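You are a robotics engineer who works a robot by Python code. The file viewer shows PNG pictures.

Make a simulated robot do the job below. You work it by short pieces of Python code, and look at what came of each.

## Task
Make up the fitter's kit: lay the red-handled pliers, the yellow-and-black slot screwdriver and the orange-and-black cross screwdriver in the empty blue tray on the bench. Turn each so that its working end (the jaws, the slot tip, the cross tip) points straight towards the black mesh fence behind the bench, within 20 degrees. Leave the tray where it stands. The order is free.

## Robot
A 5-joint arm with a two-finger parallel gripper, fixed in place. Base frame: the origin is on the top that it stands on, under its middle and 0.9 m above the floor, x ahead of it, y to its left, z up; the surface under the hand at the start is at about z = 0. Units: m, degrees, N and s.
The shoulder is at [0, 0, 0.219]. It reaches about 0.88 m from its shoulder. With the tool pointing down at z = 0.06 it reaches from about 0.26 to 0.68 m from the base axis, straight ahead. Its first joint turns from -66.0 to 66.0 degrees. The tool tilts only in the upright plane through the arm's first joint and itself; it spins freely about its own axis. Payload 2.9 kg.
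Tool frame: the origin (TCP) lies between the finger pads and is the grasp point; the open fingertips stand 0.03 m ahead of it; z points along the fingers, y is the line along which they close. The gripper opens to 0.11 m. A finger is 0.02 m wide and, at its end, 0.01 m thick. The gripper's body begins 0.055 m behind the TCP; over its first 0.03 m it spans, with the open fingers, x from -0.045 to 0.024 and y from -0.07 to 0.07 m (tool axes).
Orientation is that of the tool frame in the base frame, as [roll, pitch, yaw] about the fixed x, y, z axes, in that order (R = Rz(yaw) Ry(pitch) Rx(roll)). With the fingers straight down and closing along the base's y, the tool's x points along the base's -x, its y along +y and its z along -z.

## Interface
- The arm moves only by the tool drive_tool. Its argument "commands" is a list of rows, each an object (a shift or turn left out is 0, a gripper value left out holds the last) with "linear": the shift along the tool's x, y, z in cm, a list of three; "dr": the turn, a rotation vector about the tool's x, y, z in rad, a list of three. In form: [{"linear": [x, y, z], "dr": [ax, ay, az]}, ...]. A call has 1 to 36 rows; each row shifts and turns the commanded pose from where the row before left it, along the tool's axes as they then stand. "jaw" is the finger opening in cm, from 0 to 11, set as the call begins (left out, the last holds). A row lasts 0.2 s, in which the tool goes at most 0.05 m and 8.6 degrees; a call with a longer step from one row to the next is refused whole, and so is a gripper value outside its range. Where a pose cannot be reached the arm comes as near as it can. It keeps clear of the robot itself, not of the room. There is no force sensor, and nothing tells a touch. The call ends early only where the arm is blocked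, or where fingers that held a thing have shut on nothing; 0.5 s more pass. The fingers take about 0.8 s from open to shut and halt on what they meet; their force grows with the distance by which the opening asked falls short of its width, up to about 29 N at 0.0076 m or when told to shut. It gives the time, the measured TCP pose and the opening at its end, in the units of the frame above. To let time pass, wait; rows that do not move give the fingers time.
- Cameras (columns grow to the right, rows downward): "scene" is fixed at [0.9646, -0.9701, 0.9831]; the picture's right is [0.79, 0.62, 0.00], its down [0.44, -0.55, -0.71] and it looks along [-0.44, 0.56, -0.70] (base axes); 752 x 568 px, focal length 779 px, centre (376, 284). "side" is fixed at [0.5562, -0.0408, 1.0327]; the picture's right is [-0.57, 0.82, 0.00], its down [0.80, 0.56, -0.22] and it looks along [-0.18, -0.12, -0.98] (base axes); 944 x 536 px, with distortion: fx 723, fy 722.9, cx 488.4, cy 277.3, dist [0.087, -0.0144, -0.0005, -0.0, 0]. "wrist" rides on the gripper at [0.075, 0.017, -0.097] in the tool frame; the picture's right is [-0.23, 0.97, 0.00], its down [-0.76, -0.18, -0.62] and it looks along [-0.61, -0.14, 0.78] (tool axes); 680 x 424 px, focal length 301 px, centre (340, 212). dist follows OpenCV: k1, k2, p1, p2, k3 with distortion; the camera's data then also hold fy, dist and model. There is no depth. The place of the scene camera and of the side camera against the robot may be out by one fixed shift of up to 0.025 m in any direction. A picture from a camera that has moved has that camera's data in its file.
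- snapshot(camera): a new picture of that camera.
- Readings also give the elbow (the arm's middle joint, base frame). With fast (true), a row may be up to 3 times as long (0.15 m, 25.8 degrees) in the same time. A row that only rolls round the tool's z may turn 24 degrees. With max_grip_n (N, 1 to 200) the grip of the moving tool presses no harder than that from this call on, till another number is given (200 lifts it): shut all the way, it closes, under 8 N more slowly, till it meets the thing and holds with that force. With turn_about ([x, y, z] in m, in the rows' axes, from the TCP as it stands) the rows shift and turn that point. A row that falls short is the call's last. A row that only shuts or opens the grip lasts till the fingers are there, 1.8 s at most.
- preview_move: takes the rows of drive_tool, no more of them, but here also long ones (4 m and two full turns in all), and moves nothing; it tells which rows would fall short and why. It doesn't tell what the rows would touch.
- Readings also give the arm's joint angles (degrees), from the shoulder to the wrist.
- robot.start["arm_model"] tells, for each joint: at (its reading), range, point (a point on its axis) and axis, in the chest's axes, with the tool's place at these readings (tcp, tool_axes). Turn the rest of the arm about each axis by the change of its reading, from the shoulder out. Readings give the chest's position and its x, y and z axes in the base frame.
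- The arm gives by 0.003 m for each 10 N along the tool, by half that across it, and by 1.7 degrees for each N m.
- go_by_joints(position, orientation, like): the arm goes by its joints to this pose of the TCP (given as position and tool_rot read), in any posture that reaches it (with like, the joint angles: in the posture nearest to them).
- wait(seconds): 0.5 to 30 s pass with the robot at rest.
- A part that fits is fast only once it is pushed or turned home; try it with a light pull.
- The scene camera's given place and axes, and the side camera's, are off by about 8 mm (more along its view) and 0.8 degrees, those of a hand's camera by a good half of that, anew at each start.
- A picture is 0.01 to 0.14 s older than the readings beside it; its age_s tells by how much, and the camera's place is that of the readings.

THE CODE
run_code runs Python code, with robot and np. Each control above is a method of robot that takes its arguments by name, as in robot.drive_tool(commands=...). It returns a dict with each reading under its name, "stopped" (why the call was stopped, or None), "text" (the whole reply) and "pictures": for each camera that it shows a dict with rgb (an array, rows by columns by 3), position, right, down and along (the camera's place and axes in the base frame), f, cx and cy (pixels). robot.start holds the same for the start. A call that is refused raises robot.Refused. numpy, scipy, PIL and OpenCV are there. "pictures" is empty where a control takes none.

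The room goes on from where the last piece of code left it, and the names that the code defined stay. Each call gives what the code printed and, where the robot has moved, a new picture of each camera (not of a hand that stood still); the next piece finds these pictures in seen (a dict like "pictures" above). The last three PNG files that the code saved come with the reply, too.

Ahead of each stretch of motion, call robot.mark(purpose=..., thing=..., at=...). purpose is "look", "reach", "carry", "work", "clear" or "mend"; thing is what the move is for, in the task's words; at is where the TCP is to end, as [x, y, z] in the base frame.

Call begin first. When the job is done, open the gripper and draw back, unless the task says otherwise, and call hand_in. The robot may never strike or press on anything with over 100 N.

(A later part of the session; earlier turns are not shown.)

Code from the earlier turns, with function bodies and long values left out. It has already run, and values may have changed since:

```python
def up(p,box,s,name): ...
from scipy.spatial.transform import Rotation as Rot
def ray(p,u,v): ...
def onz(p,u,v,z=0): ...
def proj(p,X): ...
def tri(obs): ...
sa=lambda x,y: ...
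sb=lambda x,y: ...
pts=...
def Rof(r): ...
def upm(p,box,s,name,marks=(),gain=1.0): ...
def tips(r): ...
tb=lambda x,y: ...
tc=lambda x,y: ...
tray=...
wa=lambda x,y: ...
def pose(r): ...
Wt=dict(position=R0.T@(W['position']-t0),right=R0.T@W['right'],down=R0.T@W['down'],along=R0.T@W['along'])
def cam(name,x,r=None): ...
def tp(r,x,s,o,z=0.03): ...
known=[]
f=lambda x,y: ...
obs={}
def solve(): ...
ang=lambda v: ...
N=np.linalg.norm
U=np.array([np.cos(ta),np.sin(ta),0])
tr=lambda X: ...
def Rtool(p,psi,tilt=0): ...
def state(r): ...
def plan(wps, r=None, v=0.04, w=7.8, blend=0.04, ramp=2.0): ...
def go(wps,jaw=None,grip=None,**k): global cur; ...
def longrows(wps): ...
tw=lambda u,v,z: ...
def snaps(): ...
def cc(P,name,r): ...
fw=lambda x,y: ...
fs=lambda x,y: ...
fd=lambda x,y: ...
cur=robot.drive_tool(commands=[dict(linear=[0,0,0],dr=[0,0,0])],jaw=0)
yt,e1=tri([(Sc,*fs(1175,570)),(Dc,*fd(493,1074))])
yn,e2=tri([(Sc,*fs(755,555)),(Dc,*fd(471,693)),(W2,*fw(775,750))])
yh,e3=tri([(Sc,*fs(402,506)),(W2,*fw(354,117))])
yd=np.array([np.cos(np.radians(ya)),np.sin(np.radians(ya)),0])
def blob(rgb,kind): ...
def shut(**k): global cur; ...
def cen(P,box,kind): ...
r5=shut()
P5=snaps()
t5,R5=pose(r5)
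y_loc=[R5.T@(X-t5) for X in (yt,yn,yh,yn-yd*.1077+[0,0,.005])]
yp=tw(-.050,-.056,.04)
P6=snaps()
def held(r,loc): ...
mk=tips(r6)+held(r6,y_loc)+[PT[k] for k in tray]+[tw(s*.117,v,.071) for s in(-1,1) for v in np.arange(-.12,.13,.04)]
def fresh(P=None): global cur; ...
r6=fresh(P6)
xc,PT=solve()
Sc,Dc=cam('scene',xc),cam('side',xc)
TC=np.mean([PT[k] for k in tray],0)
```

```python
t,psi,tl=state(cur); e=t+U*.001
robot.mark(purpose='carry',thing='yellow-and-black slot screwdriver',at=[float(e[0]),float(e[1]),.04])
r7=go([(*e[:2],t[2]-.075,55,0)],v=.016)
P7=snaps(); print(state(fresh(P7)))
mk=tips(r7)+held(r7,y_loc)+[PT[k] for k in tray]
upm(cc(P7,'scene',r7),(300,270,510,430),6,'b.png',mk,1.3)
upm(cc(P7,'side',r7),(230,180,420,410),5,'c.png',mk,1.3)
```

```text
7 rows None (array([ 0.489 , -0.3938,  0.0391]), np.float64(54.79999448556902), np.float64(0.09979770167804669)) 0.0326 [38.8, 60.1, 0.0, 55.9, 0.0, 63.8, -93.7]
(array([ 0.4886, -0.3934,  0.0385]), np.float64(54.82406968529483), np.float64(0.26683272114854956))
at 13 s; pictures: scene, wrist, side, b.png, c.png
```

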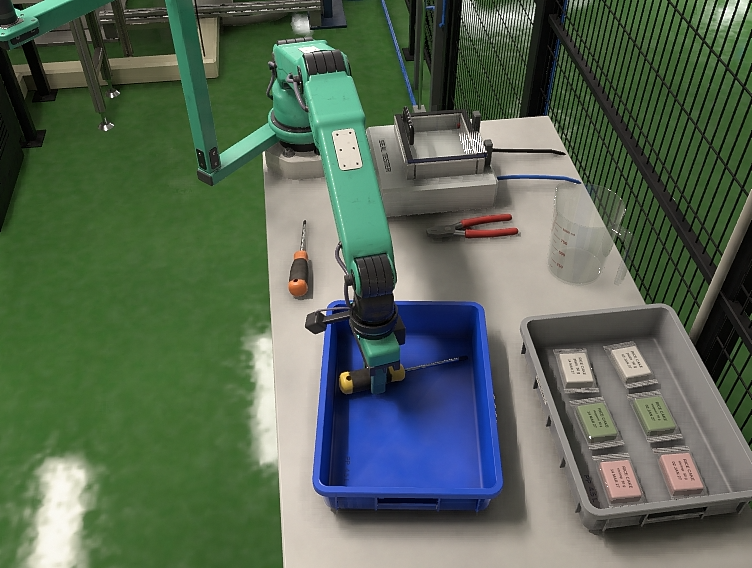

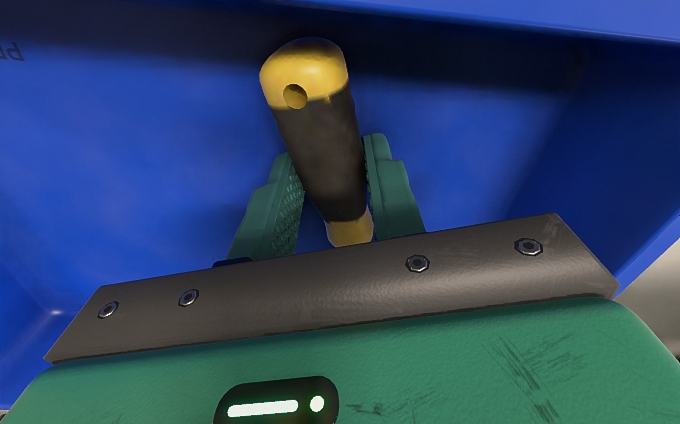

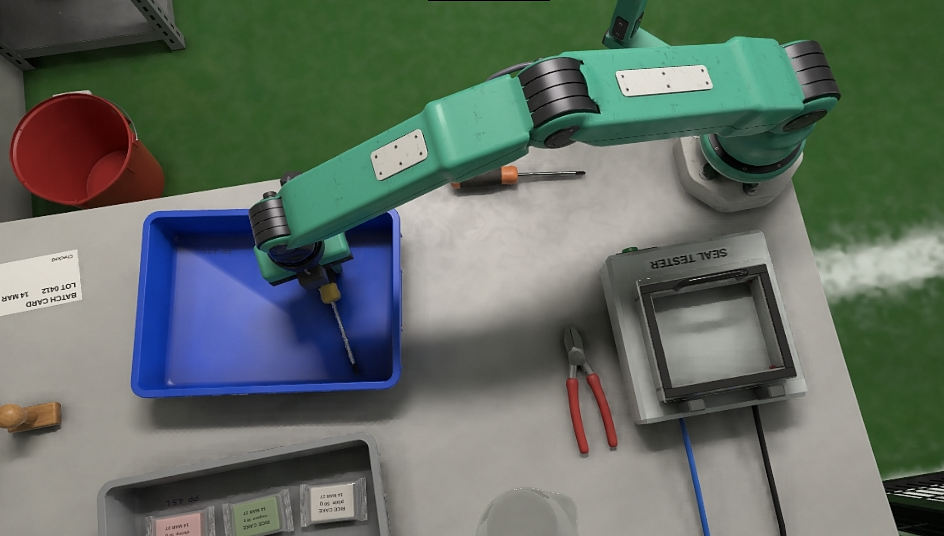

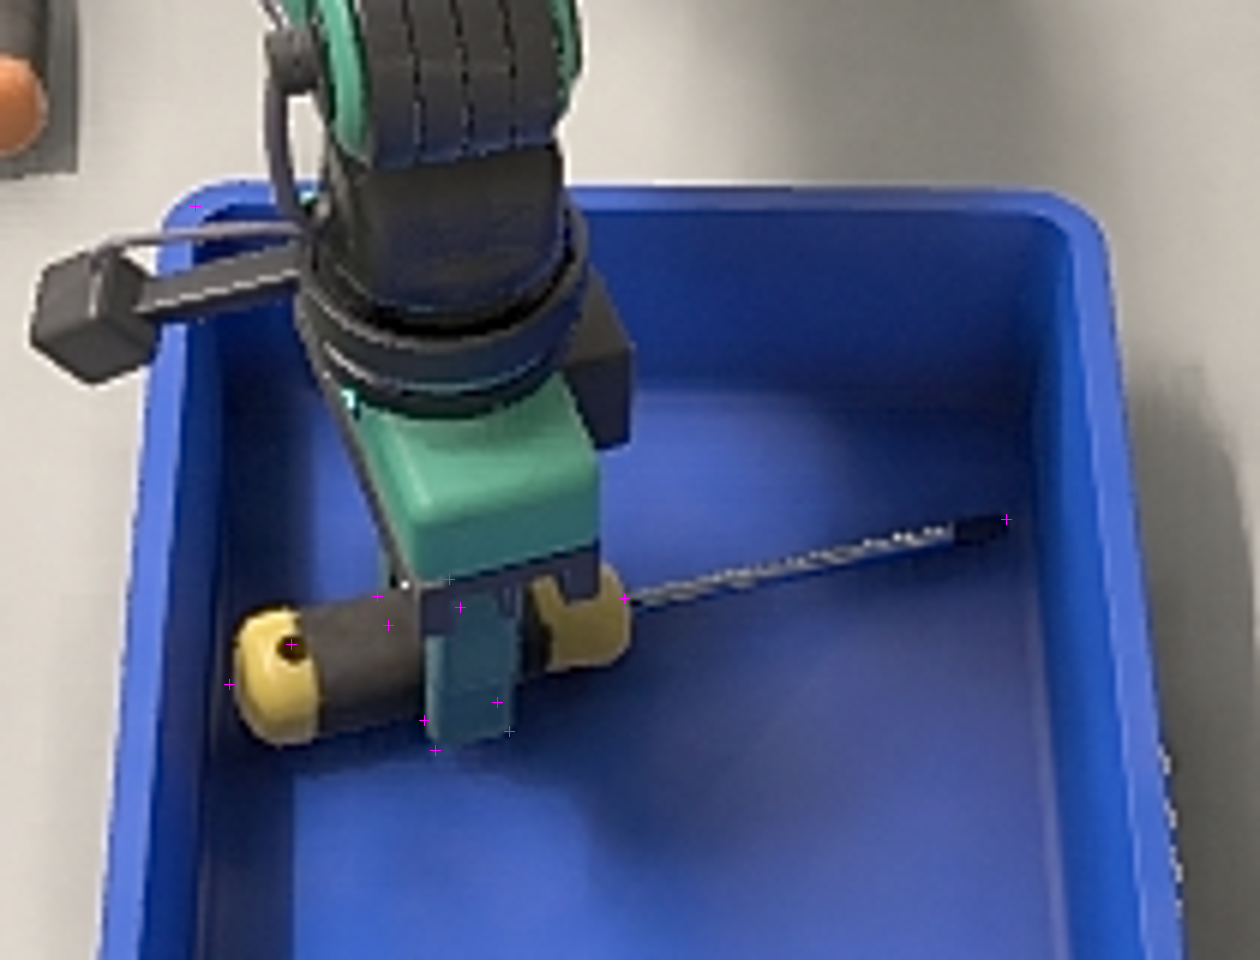

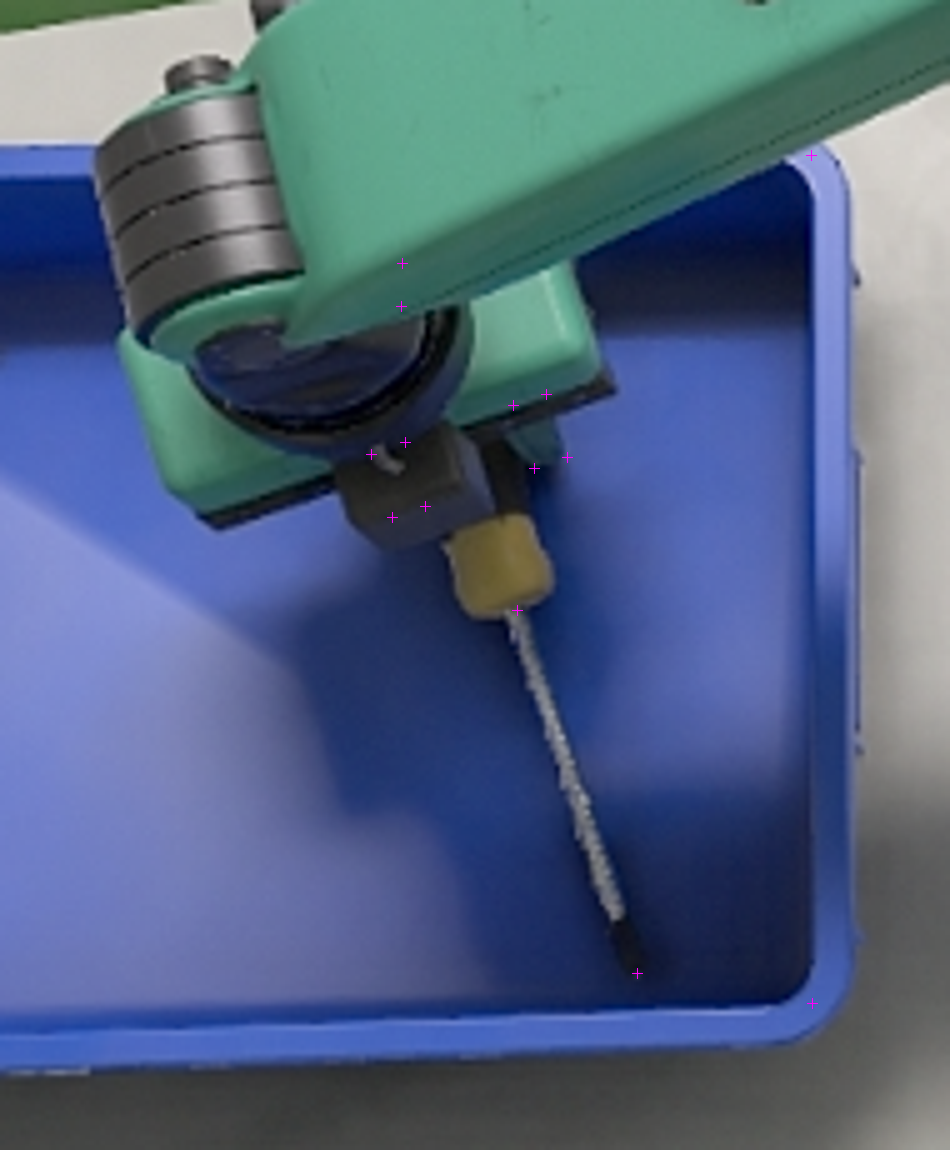

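```python
cur=r7
def opn(j):
    global cur
    cur=robot.drive_tool(commands=[dict(linear=[0,0,0],dr=[0,0,0])],jaw=j); print('open',cur['stopped'],state(cur),cur['finger_gap']); return cur
t,psi,tl=state(cur)
robot.mark(purpose='clear',thing='yellow-and-black slot screwdriver',at=t.tolist())
opn(5.0)
hm=(PT['pl_h1']+PT['pl_h2'])/2; pa=ang(hm-PT['pl_tip']); pd=np.array([np.cos(np.radians(pa)),np.sin(np.radians(pa)),0]); pg=PT['pl_tip']+pd*.089; print(pa,pg)
assert cur['stopped'] is None and cur['finger_gap']>.045
robot.mark(purpose='reach',thing='red-handled pliers',at=[float(pg[0]),float(pg[1]),.033])
r8=go([(*t[:2],.155,55,0),(*pg[:2],.155,pa,0),(*pg[:2],.10,pa,0)],jaw=7.2,blend=.045,v=.045)
P8=snaps()
mk=tips(r8)+[PT[k] for k in('pl_tip','pl_piv','pl_h1','pl_h2')]
upm(cc(P8,'wrist',r8),(170,0,570,260),3,'a.png',mk+[X*[1,1,0]+[0,0,.003] for X in tips(r8)],1.3)
upm(cc(P8,'scene',r8),(370,110,560,260),6,'b.png',mk,1.3)
upm(cc(P8,'side',r8),(500,280,700,480),5,'c.png',mk,1.3)
```

```text
open None (array([ 0.4886, -0.3938,  0.0378]), np.float64(54.900178751401235), np.float64(0.1063556150272555)) 0.0497
47.25979174352657 [0.4154 0.0083 0.0107]
14 rows None (array([0.4166, 0.0069, 0.0995]), np.float64(47.19966233936449), np.float64(0.2105376667130679)) 0.0713 [-1.0, 22.4, 0.0, 113.0, 0.0, 44.3, -46.2]
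at 17 s; pictures: scene, wrist, side, a.png, b.png, c.png
```

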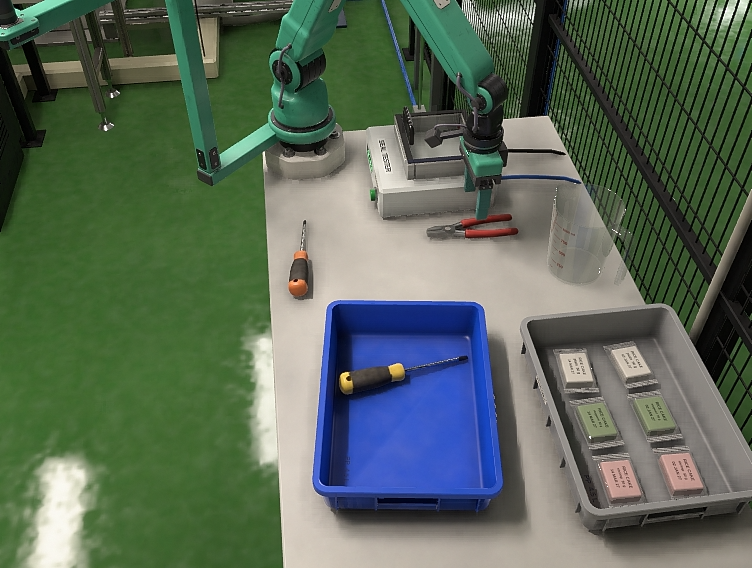

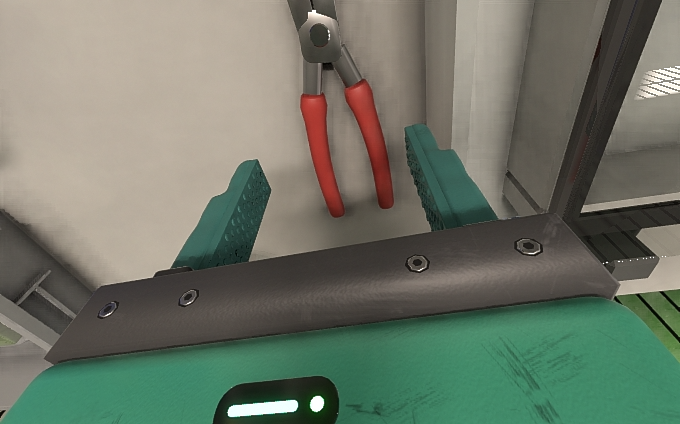

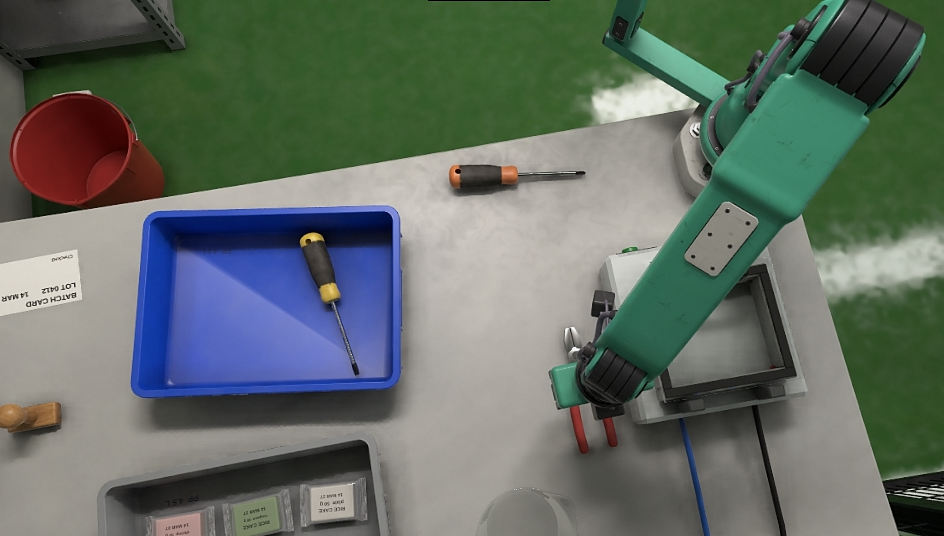

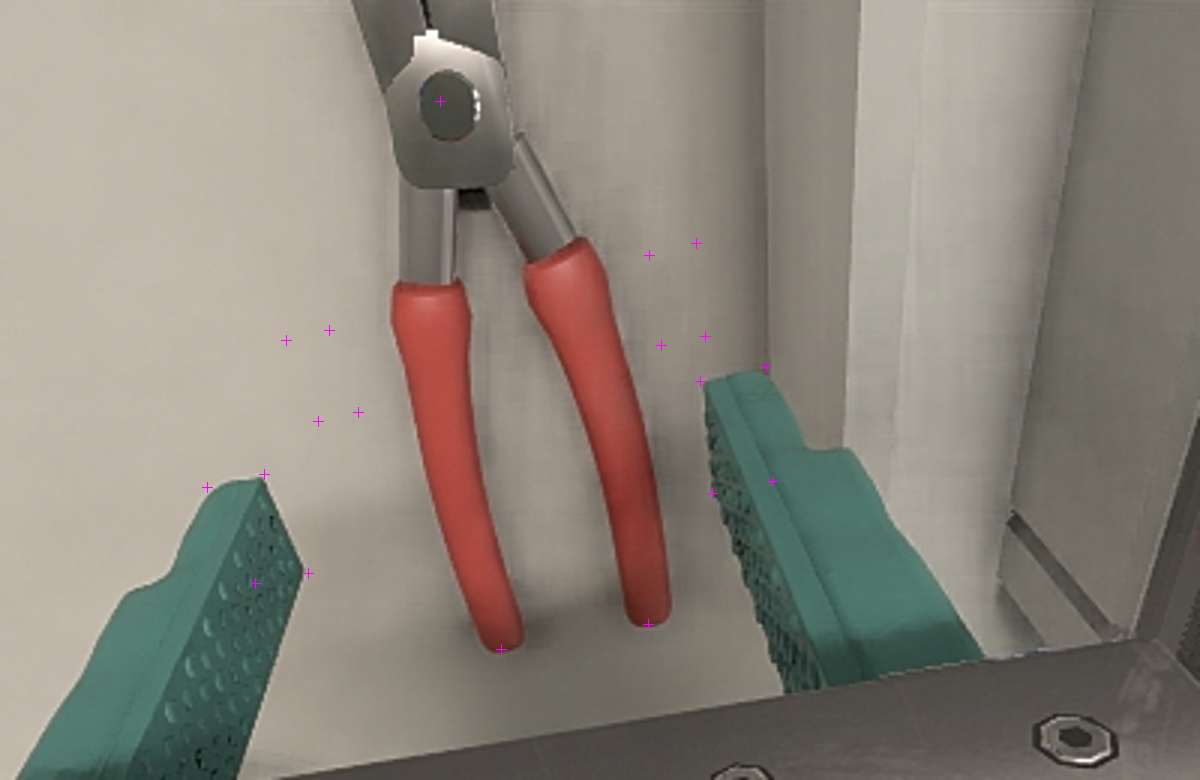

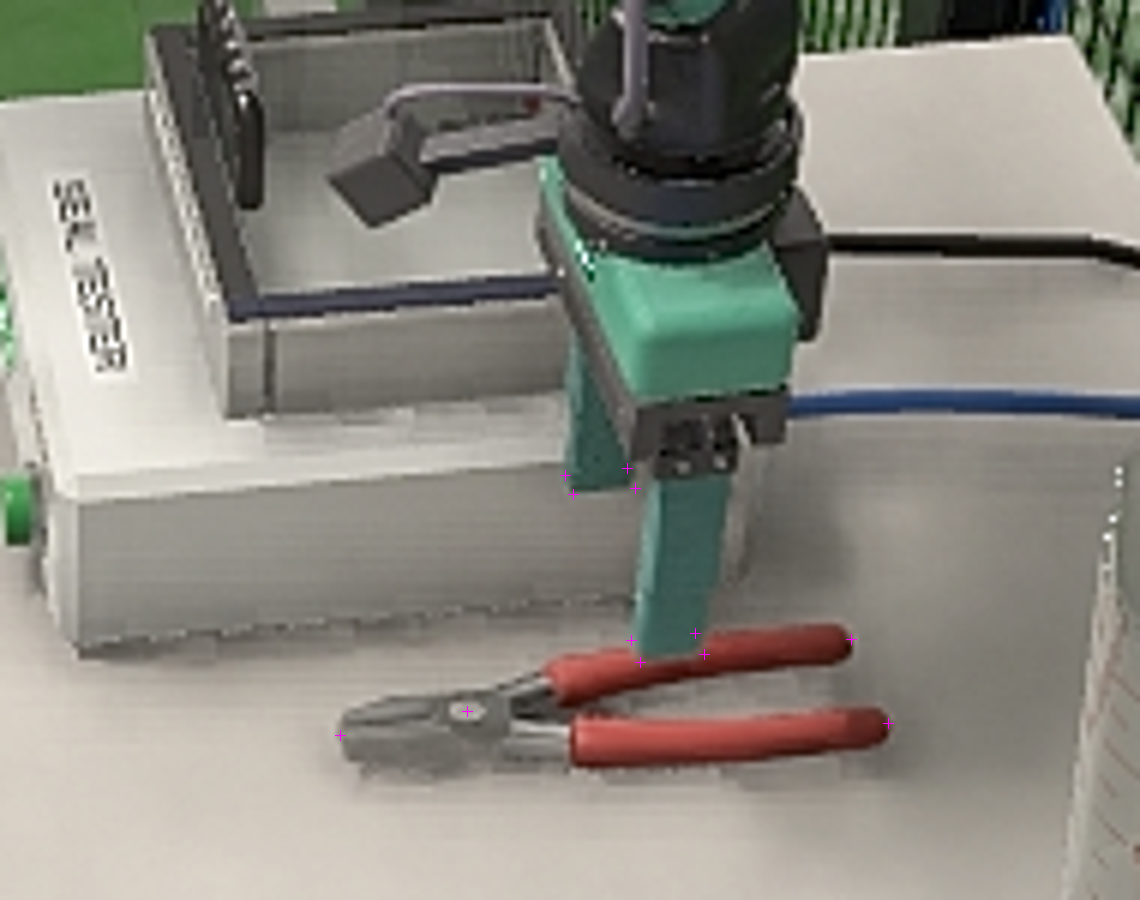

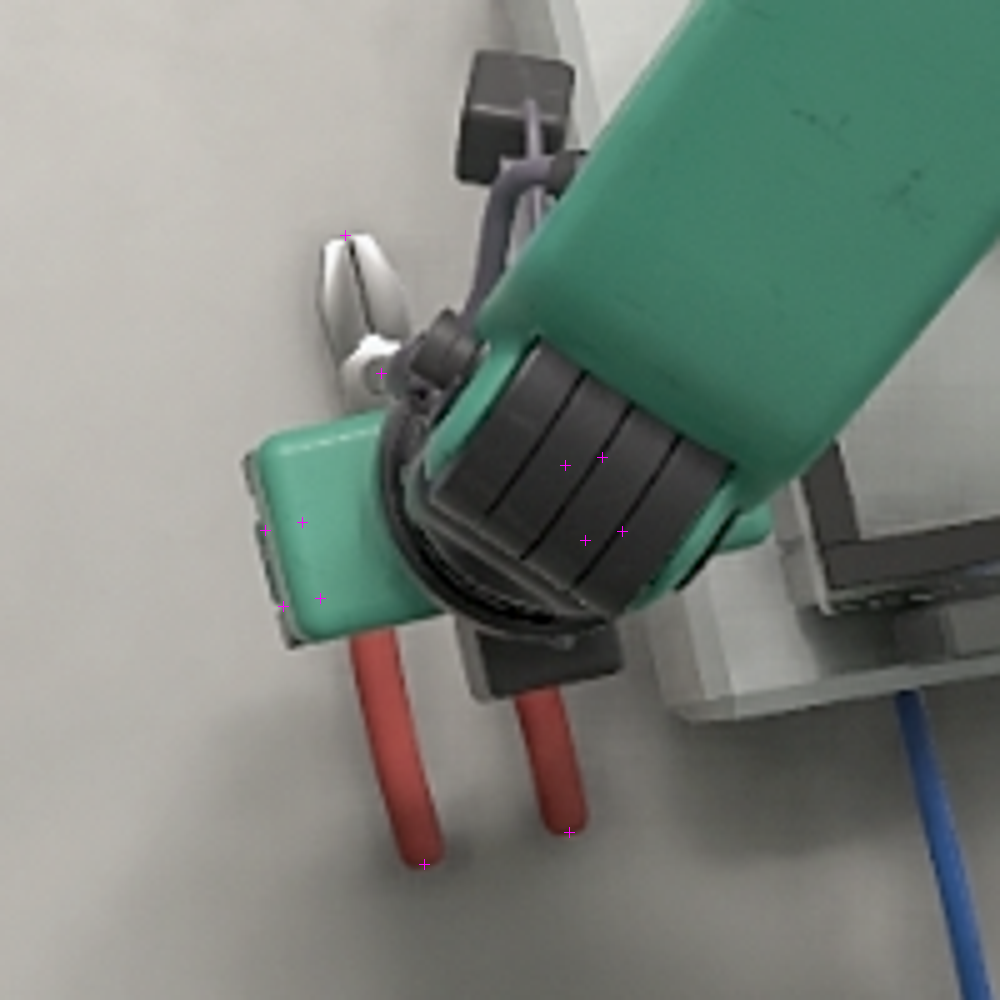

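```python
W8=cam('wrist',xc,r8); t8,R8=pose(r8); f8=lambda x,y:(170+x/3,y/3)
loc=lambda X:np.r_[(R8.T@(X-t8))[:2],X[2]]
print('tester bottom',loc(onz(W8,*f8(767,300),0)),'chamfer',loc(onz(W8,*f8(850,300),.06)),'chamber base',loc(onz(W8,*f8(1045,300),.067)))
for z in(.10,.11,.12,.13): print('frame',z,loc(onz(W8,575,130,z)),loc(onz(Sc,370+400/6,110+308/6,z)))
for a,b in[((392,320),(607,275)),((410,420),(638,385)),((430,500),(657,480))]:
    A,B=loc(onz(W8,*f8(*a),.008)),loc(onz(W8,*f8(*b),.008)); print(A,B,(A+B)/2)
print(loc(onz(W8,*f8(449,105),.0145)))
print('piv',tri([(W8,*f8(449,105)),(Sc,*pts['pl_piv'][0]),(Dc,*pts['pl_piv'][1])]))
print('sleeve start',tri([(W8,*f8(430,285)),(Sc,370+573/6,110+725/6)]))
print('table z at tester',[ (z,loc(onz(W8,*f8(767,300),z))[1],loc(onz(Sc,370+500/6,110+607/6,z))[1]) for z in(-.003,0,.003)])
```

```text
tester bottom [-0.0059  0.06    0.    ] chamfer [0.0138 0.0606 0.06  ] chamber base [0.0101 0.0865 0.067 ]
frame 0.1 [0.0092 0.0912 0.1   ] [0.0525 0.0994 0.1   ]
frame 0.11 [0.0152 0.0842 0.11  ] [0.056  0.0862 0.11  ]
frame 0.12 [0.0211 0.0772 0.12  ] [0.0595 0.073  0.12  ]
frame 0.13 [0.0271 0.0702 0.13  ] [0.063  0.0598 0.13  ]
[ 0.0108 -0.0202  0.008 ] [0.0097 0.0263 0.008 ] [0.0103 0.0031 0.008 ]
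[-0.0121 -0.0231  0.008 ] [-0.0155  0.0293  0.008 ] [-0.0138  0.0031  0.008 ]
[-0.0334 -0.0245  0.008 ] [-0.0403  0.0304  0.008 ] [-0.0369  0.0029  0.008 ]
[0.0476 0.003  0.0145]
piv (array([ 0.3825, -0.0266,  0.0142]), [0.0007, 0.0001, 0.0008])
sleeve start (array([ 0.4119, -0.012 ,  0.0139]), [0.0003, 0.0003])
table z at tester [(-0.003, np.float64(0.060644658847801194), np.float64(0.07009483243255918)), (0, np.float64(0.06004666764098414), np.float64(0.06663486530690864)), (0.003, np.float64(0.05944867643416711), np.float64(0.06317489818125781))]
at 17 s; pictures: none, as the robot has not moved
```

```python
pg=t8+R8[:,1]*.0025
robot.mark(purpose='reach',thing='red-handled pliers',at=[float(pg[0]),float(pg[1]),.033])
r9=go([(*pg[:2],.0332,pa,0)],jaw=6.8,v=.015)
P9=snaps()
mk=tips(r9)+[PT[k] for k in('pl_tip','pl_piv','pl_h1','pl_h2')]
upm(cc(P9,'wrist',r9),(170,0,570,260),3,'a.png',mk,1.3)
upm(cc(P9,'scene',r9),(370,110,560,260),6,'b.png',mk,1.3)
```

```text
6 rows None (array([0.4159, 0.0084, 0.0312]), np.float64(47.19993379995459), np.float64(0.06941193710529305)) 0.0675 [-1.2, 30.6, 0.0, 114.9, 0.0, 34.3, -46.0]
at 18 s; pictures: scene, wrist, side, a.png, b.png
```

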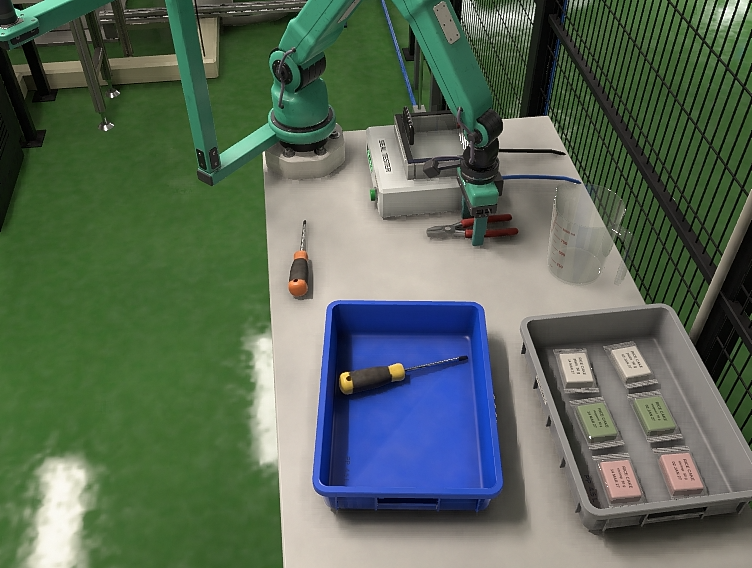

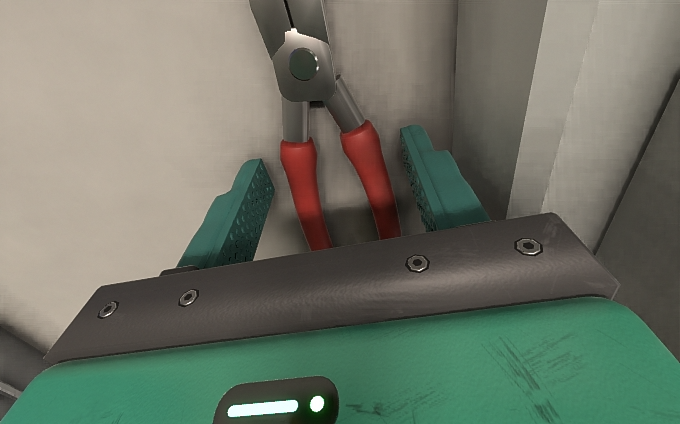

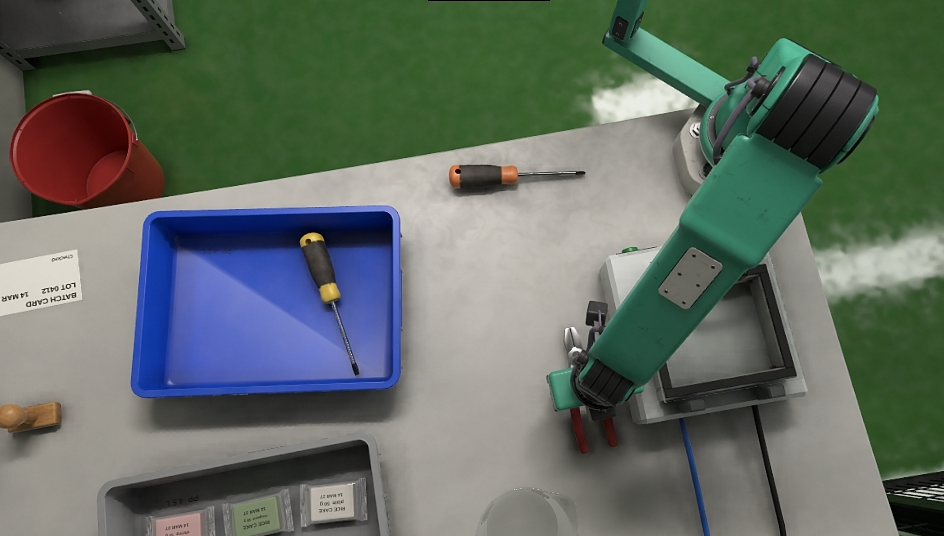

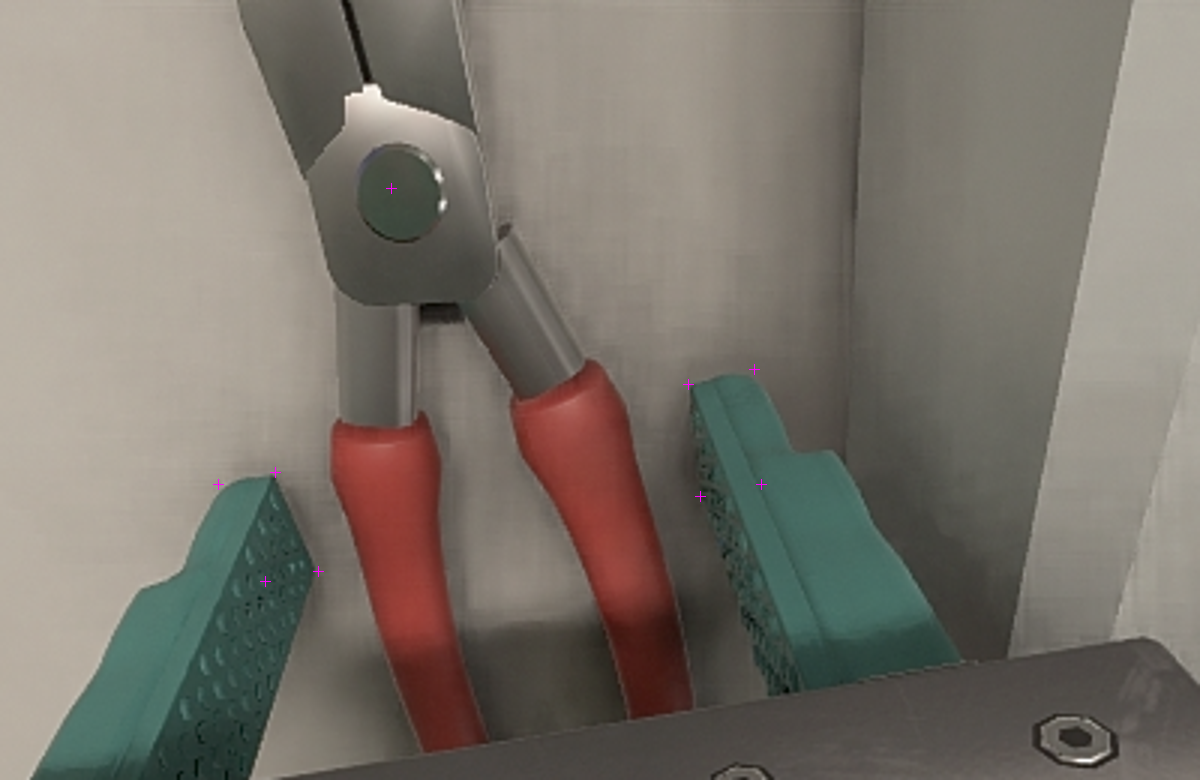

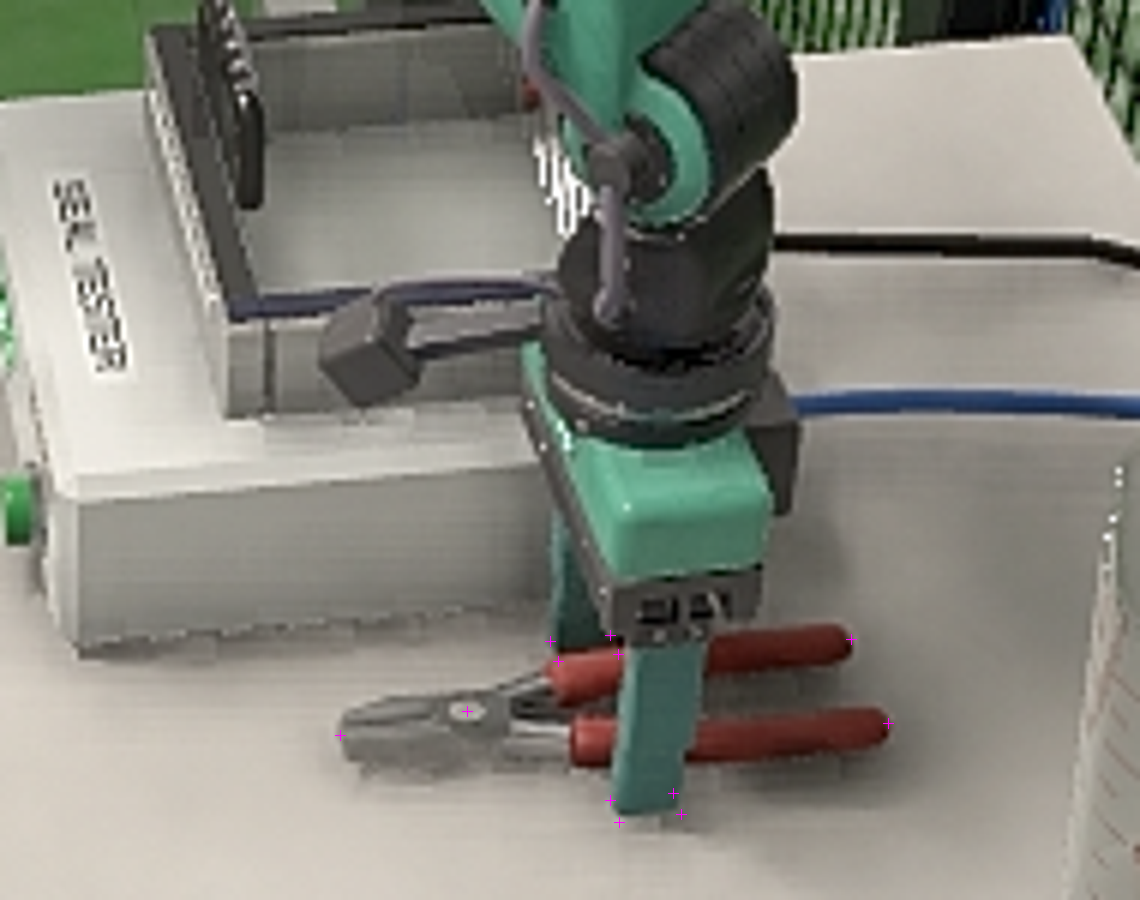

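```python
r10=shut(); P10=snaps()
t10,R10=pose(r10)
p_loc=[R10.T@(PT[k]-t10) for k in('pl_tip','pl_piv','pl_h1','pl_h2')]
pp=tw(0,-.006,.0375); print(pp,N(pp[:2]))
wp_pl=[(*t10[:2],.10,47,0),(t10[0]+.005,t10[1]-.01,.17,40,0),(.46,-.14,.175,-25,0),(*tw(0,-.045,.155),-130,4),(*tw(0,-.006,.075),-130,5)]
rows,q=plan(wp_pl,w=8.2); print(len(rows),max(np.degrees(N(r['dr'])) for r in rows)); print(q)
print(robot.preview_move(commands=rows)['text'])
upm(cc(P10,'wrist',r10),(170,0,570,260),3,'a.png',tips(r10)+held(r10,p_loc),1.3)
```

```text
shut None (array([0.4147, 0.0081, 0.0335]), np.float64(47.19990941036757), np.float64(-0.14139615136382358)) 0.0493
[ 0.5591 -0.4061  0.0375] 0.6910084258507331
27 8.184426367179157
[[   0.4147    0.0081    0.0483   47.1555   -0.11  ]
 [   0.4148    0.0078    0.083    46.8487   -0.0406]
 [   0.4164    0.0047    0.1228   44.6225   -0.0022]
 [   0.4205   -0.0059    0.1571   38.5693    0.    ]
 [   0.4256   -0.0225    0.1684   30.3849    0.    ]
 [   0.4307   -0.0397    0.1714   22.2005    0.    ]
 [   0.4358   -0.0571    0.172    14.0161    0.    ]
 [   0.4409   -0.0745    0.1726    5.8316    0.    ]
 [   0.446    -0.0919    0.1733   -2.3528    0.    ]
 [   0.4511   -0.1093    0.1738  -10.5372    0.0066]
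 [   0.4563   -0.1269    0.174   -18.7214    0.0705]
 [   0.4617   -0.1446    0.1737  -26.9047    0.2048]
 [   0.4674   -0.1626    0.1729  -35.0864    0.4124]
 [   0.4732   -0.1809    0.1715  -43.2659    0.6958]
 [   0.4791   -0.1991    0.17    -51.4444    1.0074]
 [   0.485    -0.2174    0.1684  -59.6229    1.319 ]
 [   0.4909   -0.2357    0.1668  -67.8014    1.6305]
 [   0.4968   -0.254     0.1653  -75.9799    1.9421]
 [   0.5027   -0.2723    0.1637  -84.1584    2.2537]
 [   0.5086   -0.2906    0.1622  -92.3369    2.5652]
 [   0.5145   -0.3089    0.1606 -100.5154    2.8768]
 [   0.5204   -0.3272    0.1591 -108.6939    3.1883]
 [   0.5264   -0.3457    0.157  -116.8721    3.5067]
 [   0.5344   -0.3667    0.1483 -125.0466    3.9067]
 [   0.5461   -0.3887    0.1195 -129.9943    4.4436]
 [   0.5552   -0.4009    0.0883 -130.        4.834 ]
 [   0.5591   -0.4061    0.075  -130.        5.    ]]
every row is in reach
at 20 s; pictures: scene, wrist, side, a.png
```

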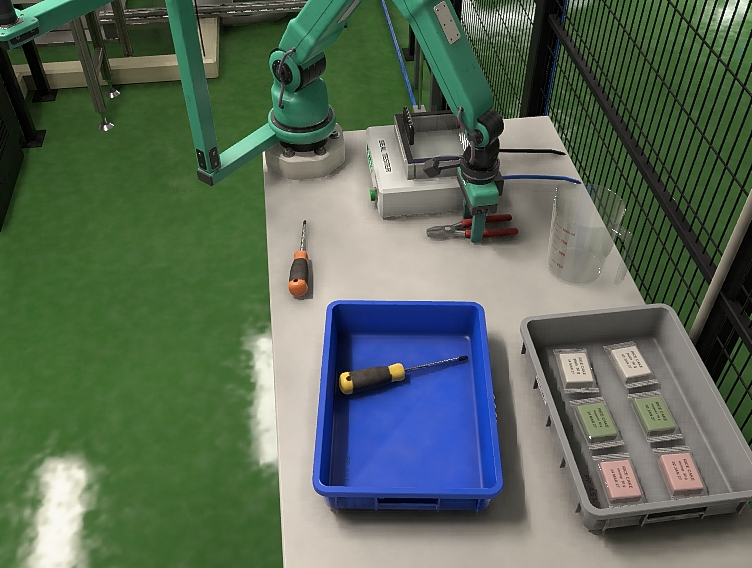

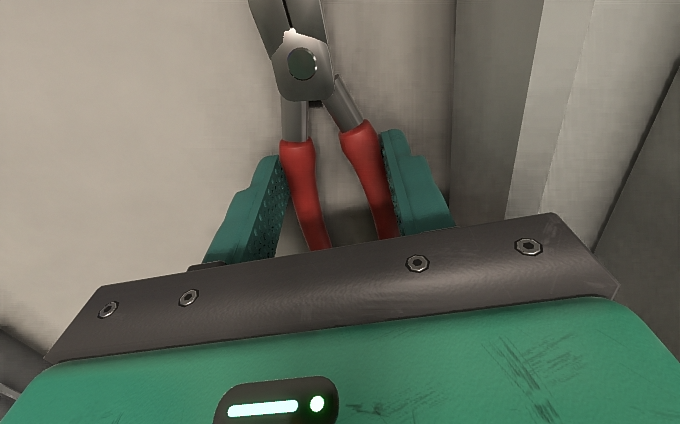

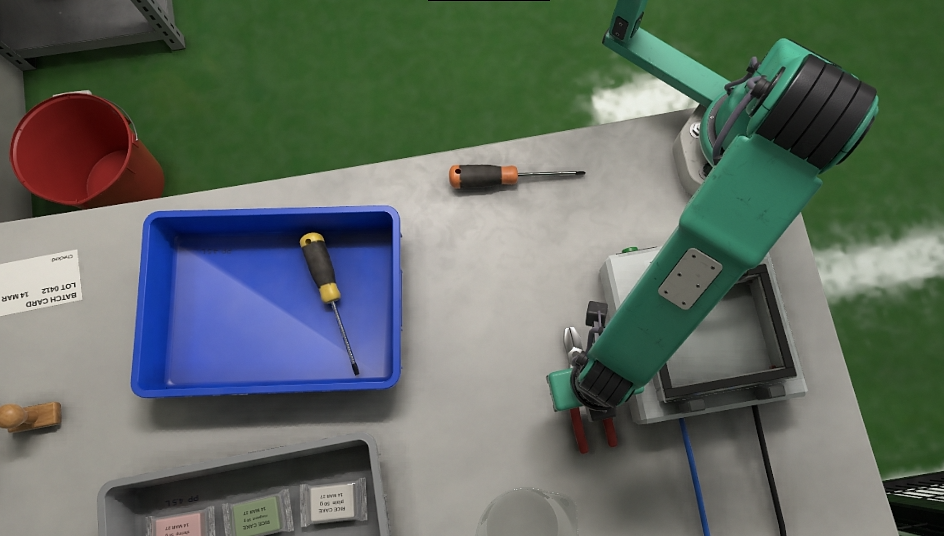

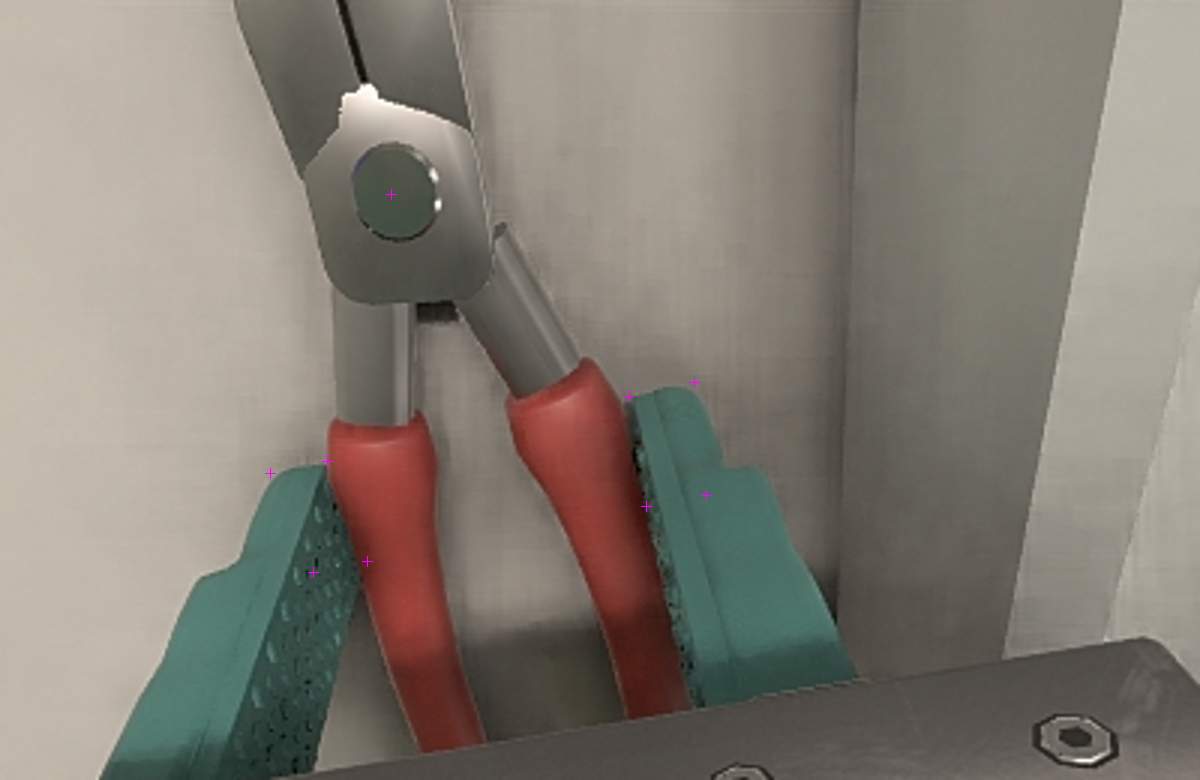

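```python
robot.mark(purpose='carry',thing='red-handled pliers',at=pp.tolist())
r11=go([(*t10[:2],.09,47,0),(t10[0]+.002,t10[1]-.003,.125,45,0)],v=.035)
w=robot.snapshot(camera='wrist')['pictures']['wrist']['rgb']
m0,m1=blob(P10['wrist']['rgb'],'r')[100:250,260:410],blob(w,'r')[100:250,260:410]; iou=(m0&m1).sum()/(m0|m1).sum(); print(iou)
if r11['stopped'] is None and iou>.75 and r11['finger_gap']>.045:
    r11=go([(t10[0]+.006,t10[1]-.015,.17,36,0),(.46,-.14,.175,-25,0),(*tw(0,-.045,.155),-130,4),(*tw(0,-.006,.08),-130,5)],w=8.2)
P11=snaps()
mk=tips(r11)+held(r11,p_loc)
upm(cc(P11,'wrist',r11),(100,0,600,260),3,'a.png',mk,1.4)
upm(cc(P11,'scene',r11),(300,300,510,460),6,'b.png',mk,1.3)
upm(cc(P11,'side',r11),(200,180,420,410),5,'c.png',mk,1.3)
```

```text
5 rows None (array([0.4151, 0.0075, 0.123 ]), np.float64(45.200021171766736), np.float64(-0.06967261012785479)) 0.0493 [-0.9, 19.7, 0.0, 111.9, 0.0, 48.5, -44.2]
0.9059718401035767
25 rows None (array([ 0.5604, -0.4084,  0.0811]), np.float64(-130.31886746185947), np.float64(5.21529698312999)) 0.0493 [36.1, 73.3, 0.0, 22.7, 0.0, 78.7, 94.1]
at 27 s; pictures: scene, wrist, side, a.png, b.png, c.png
```

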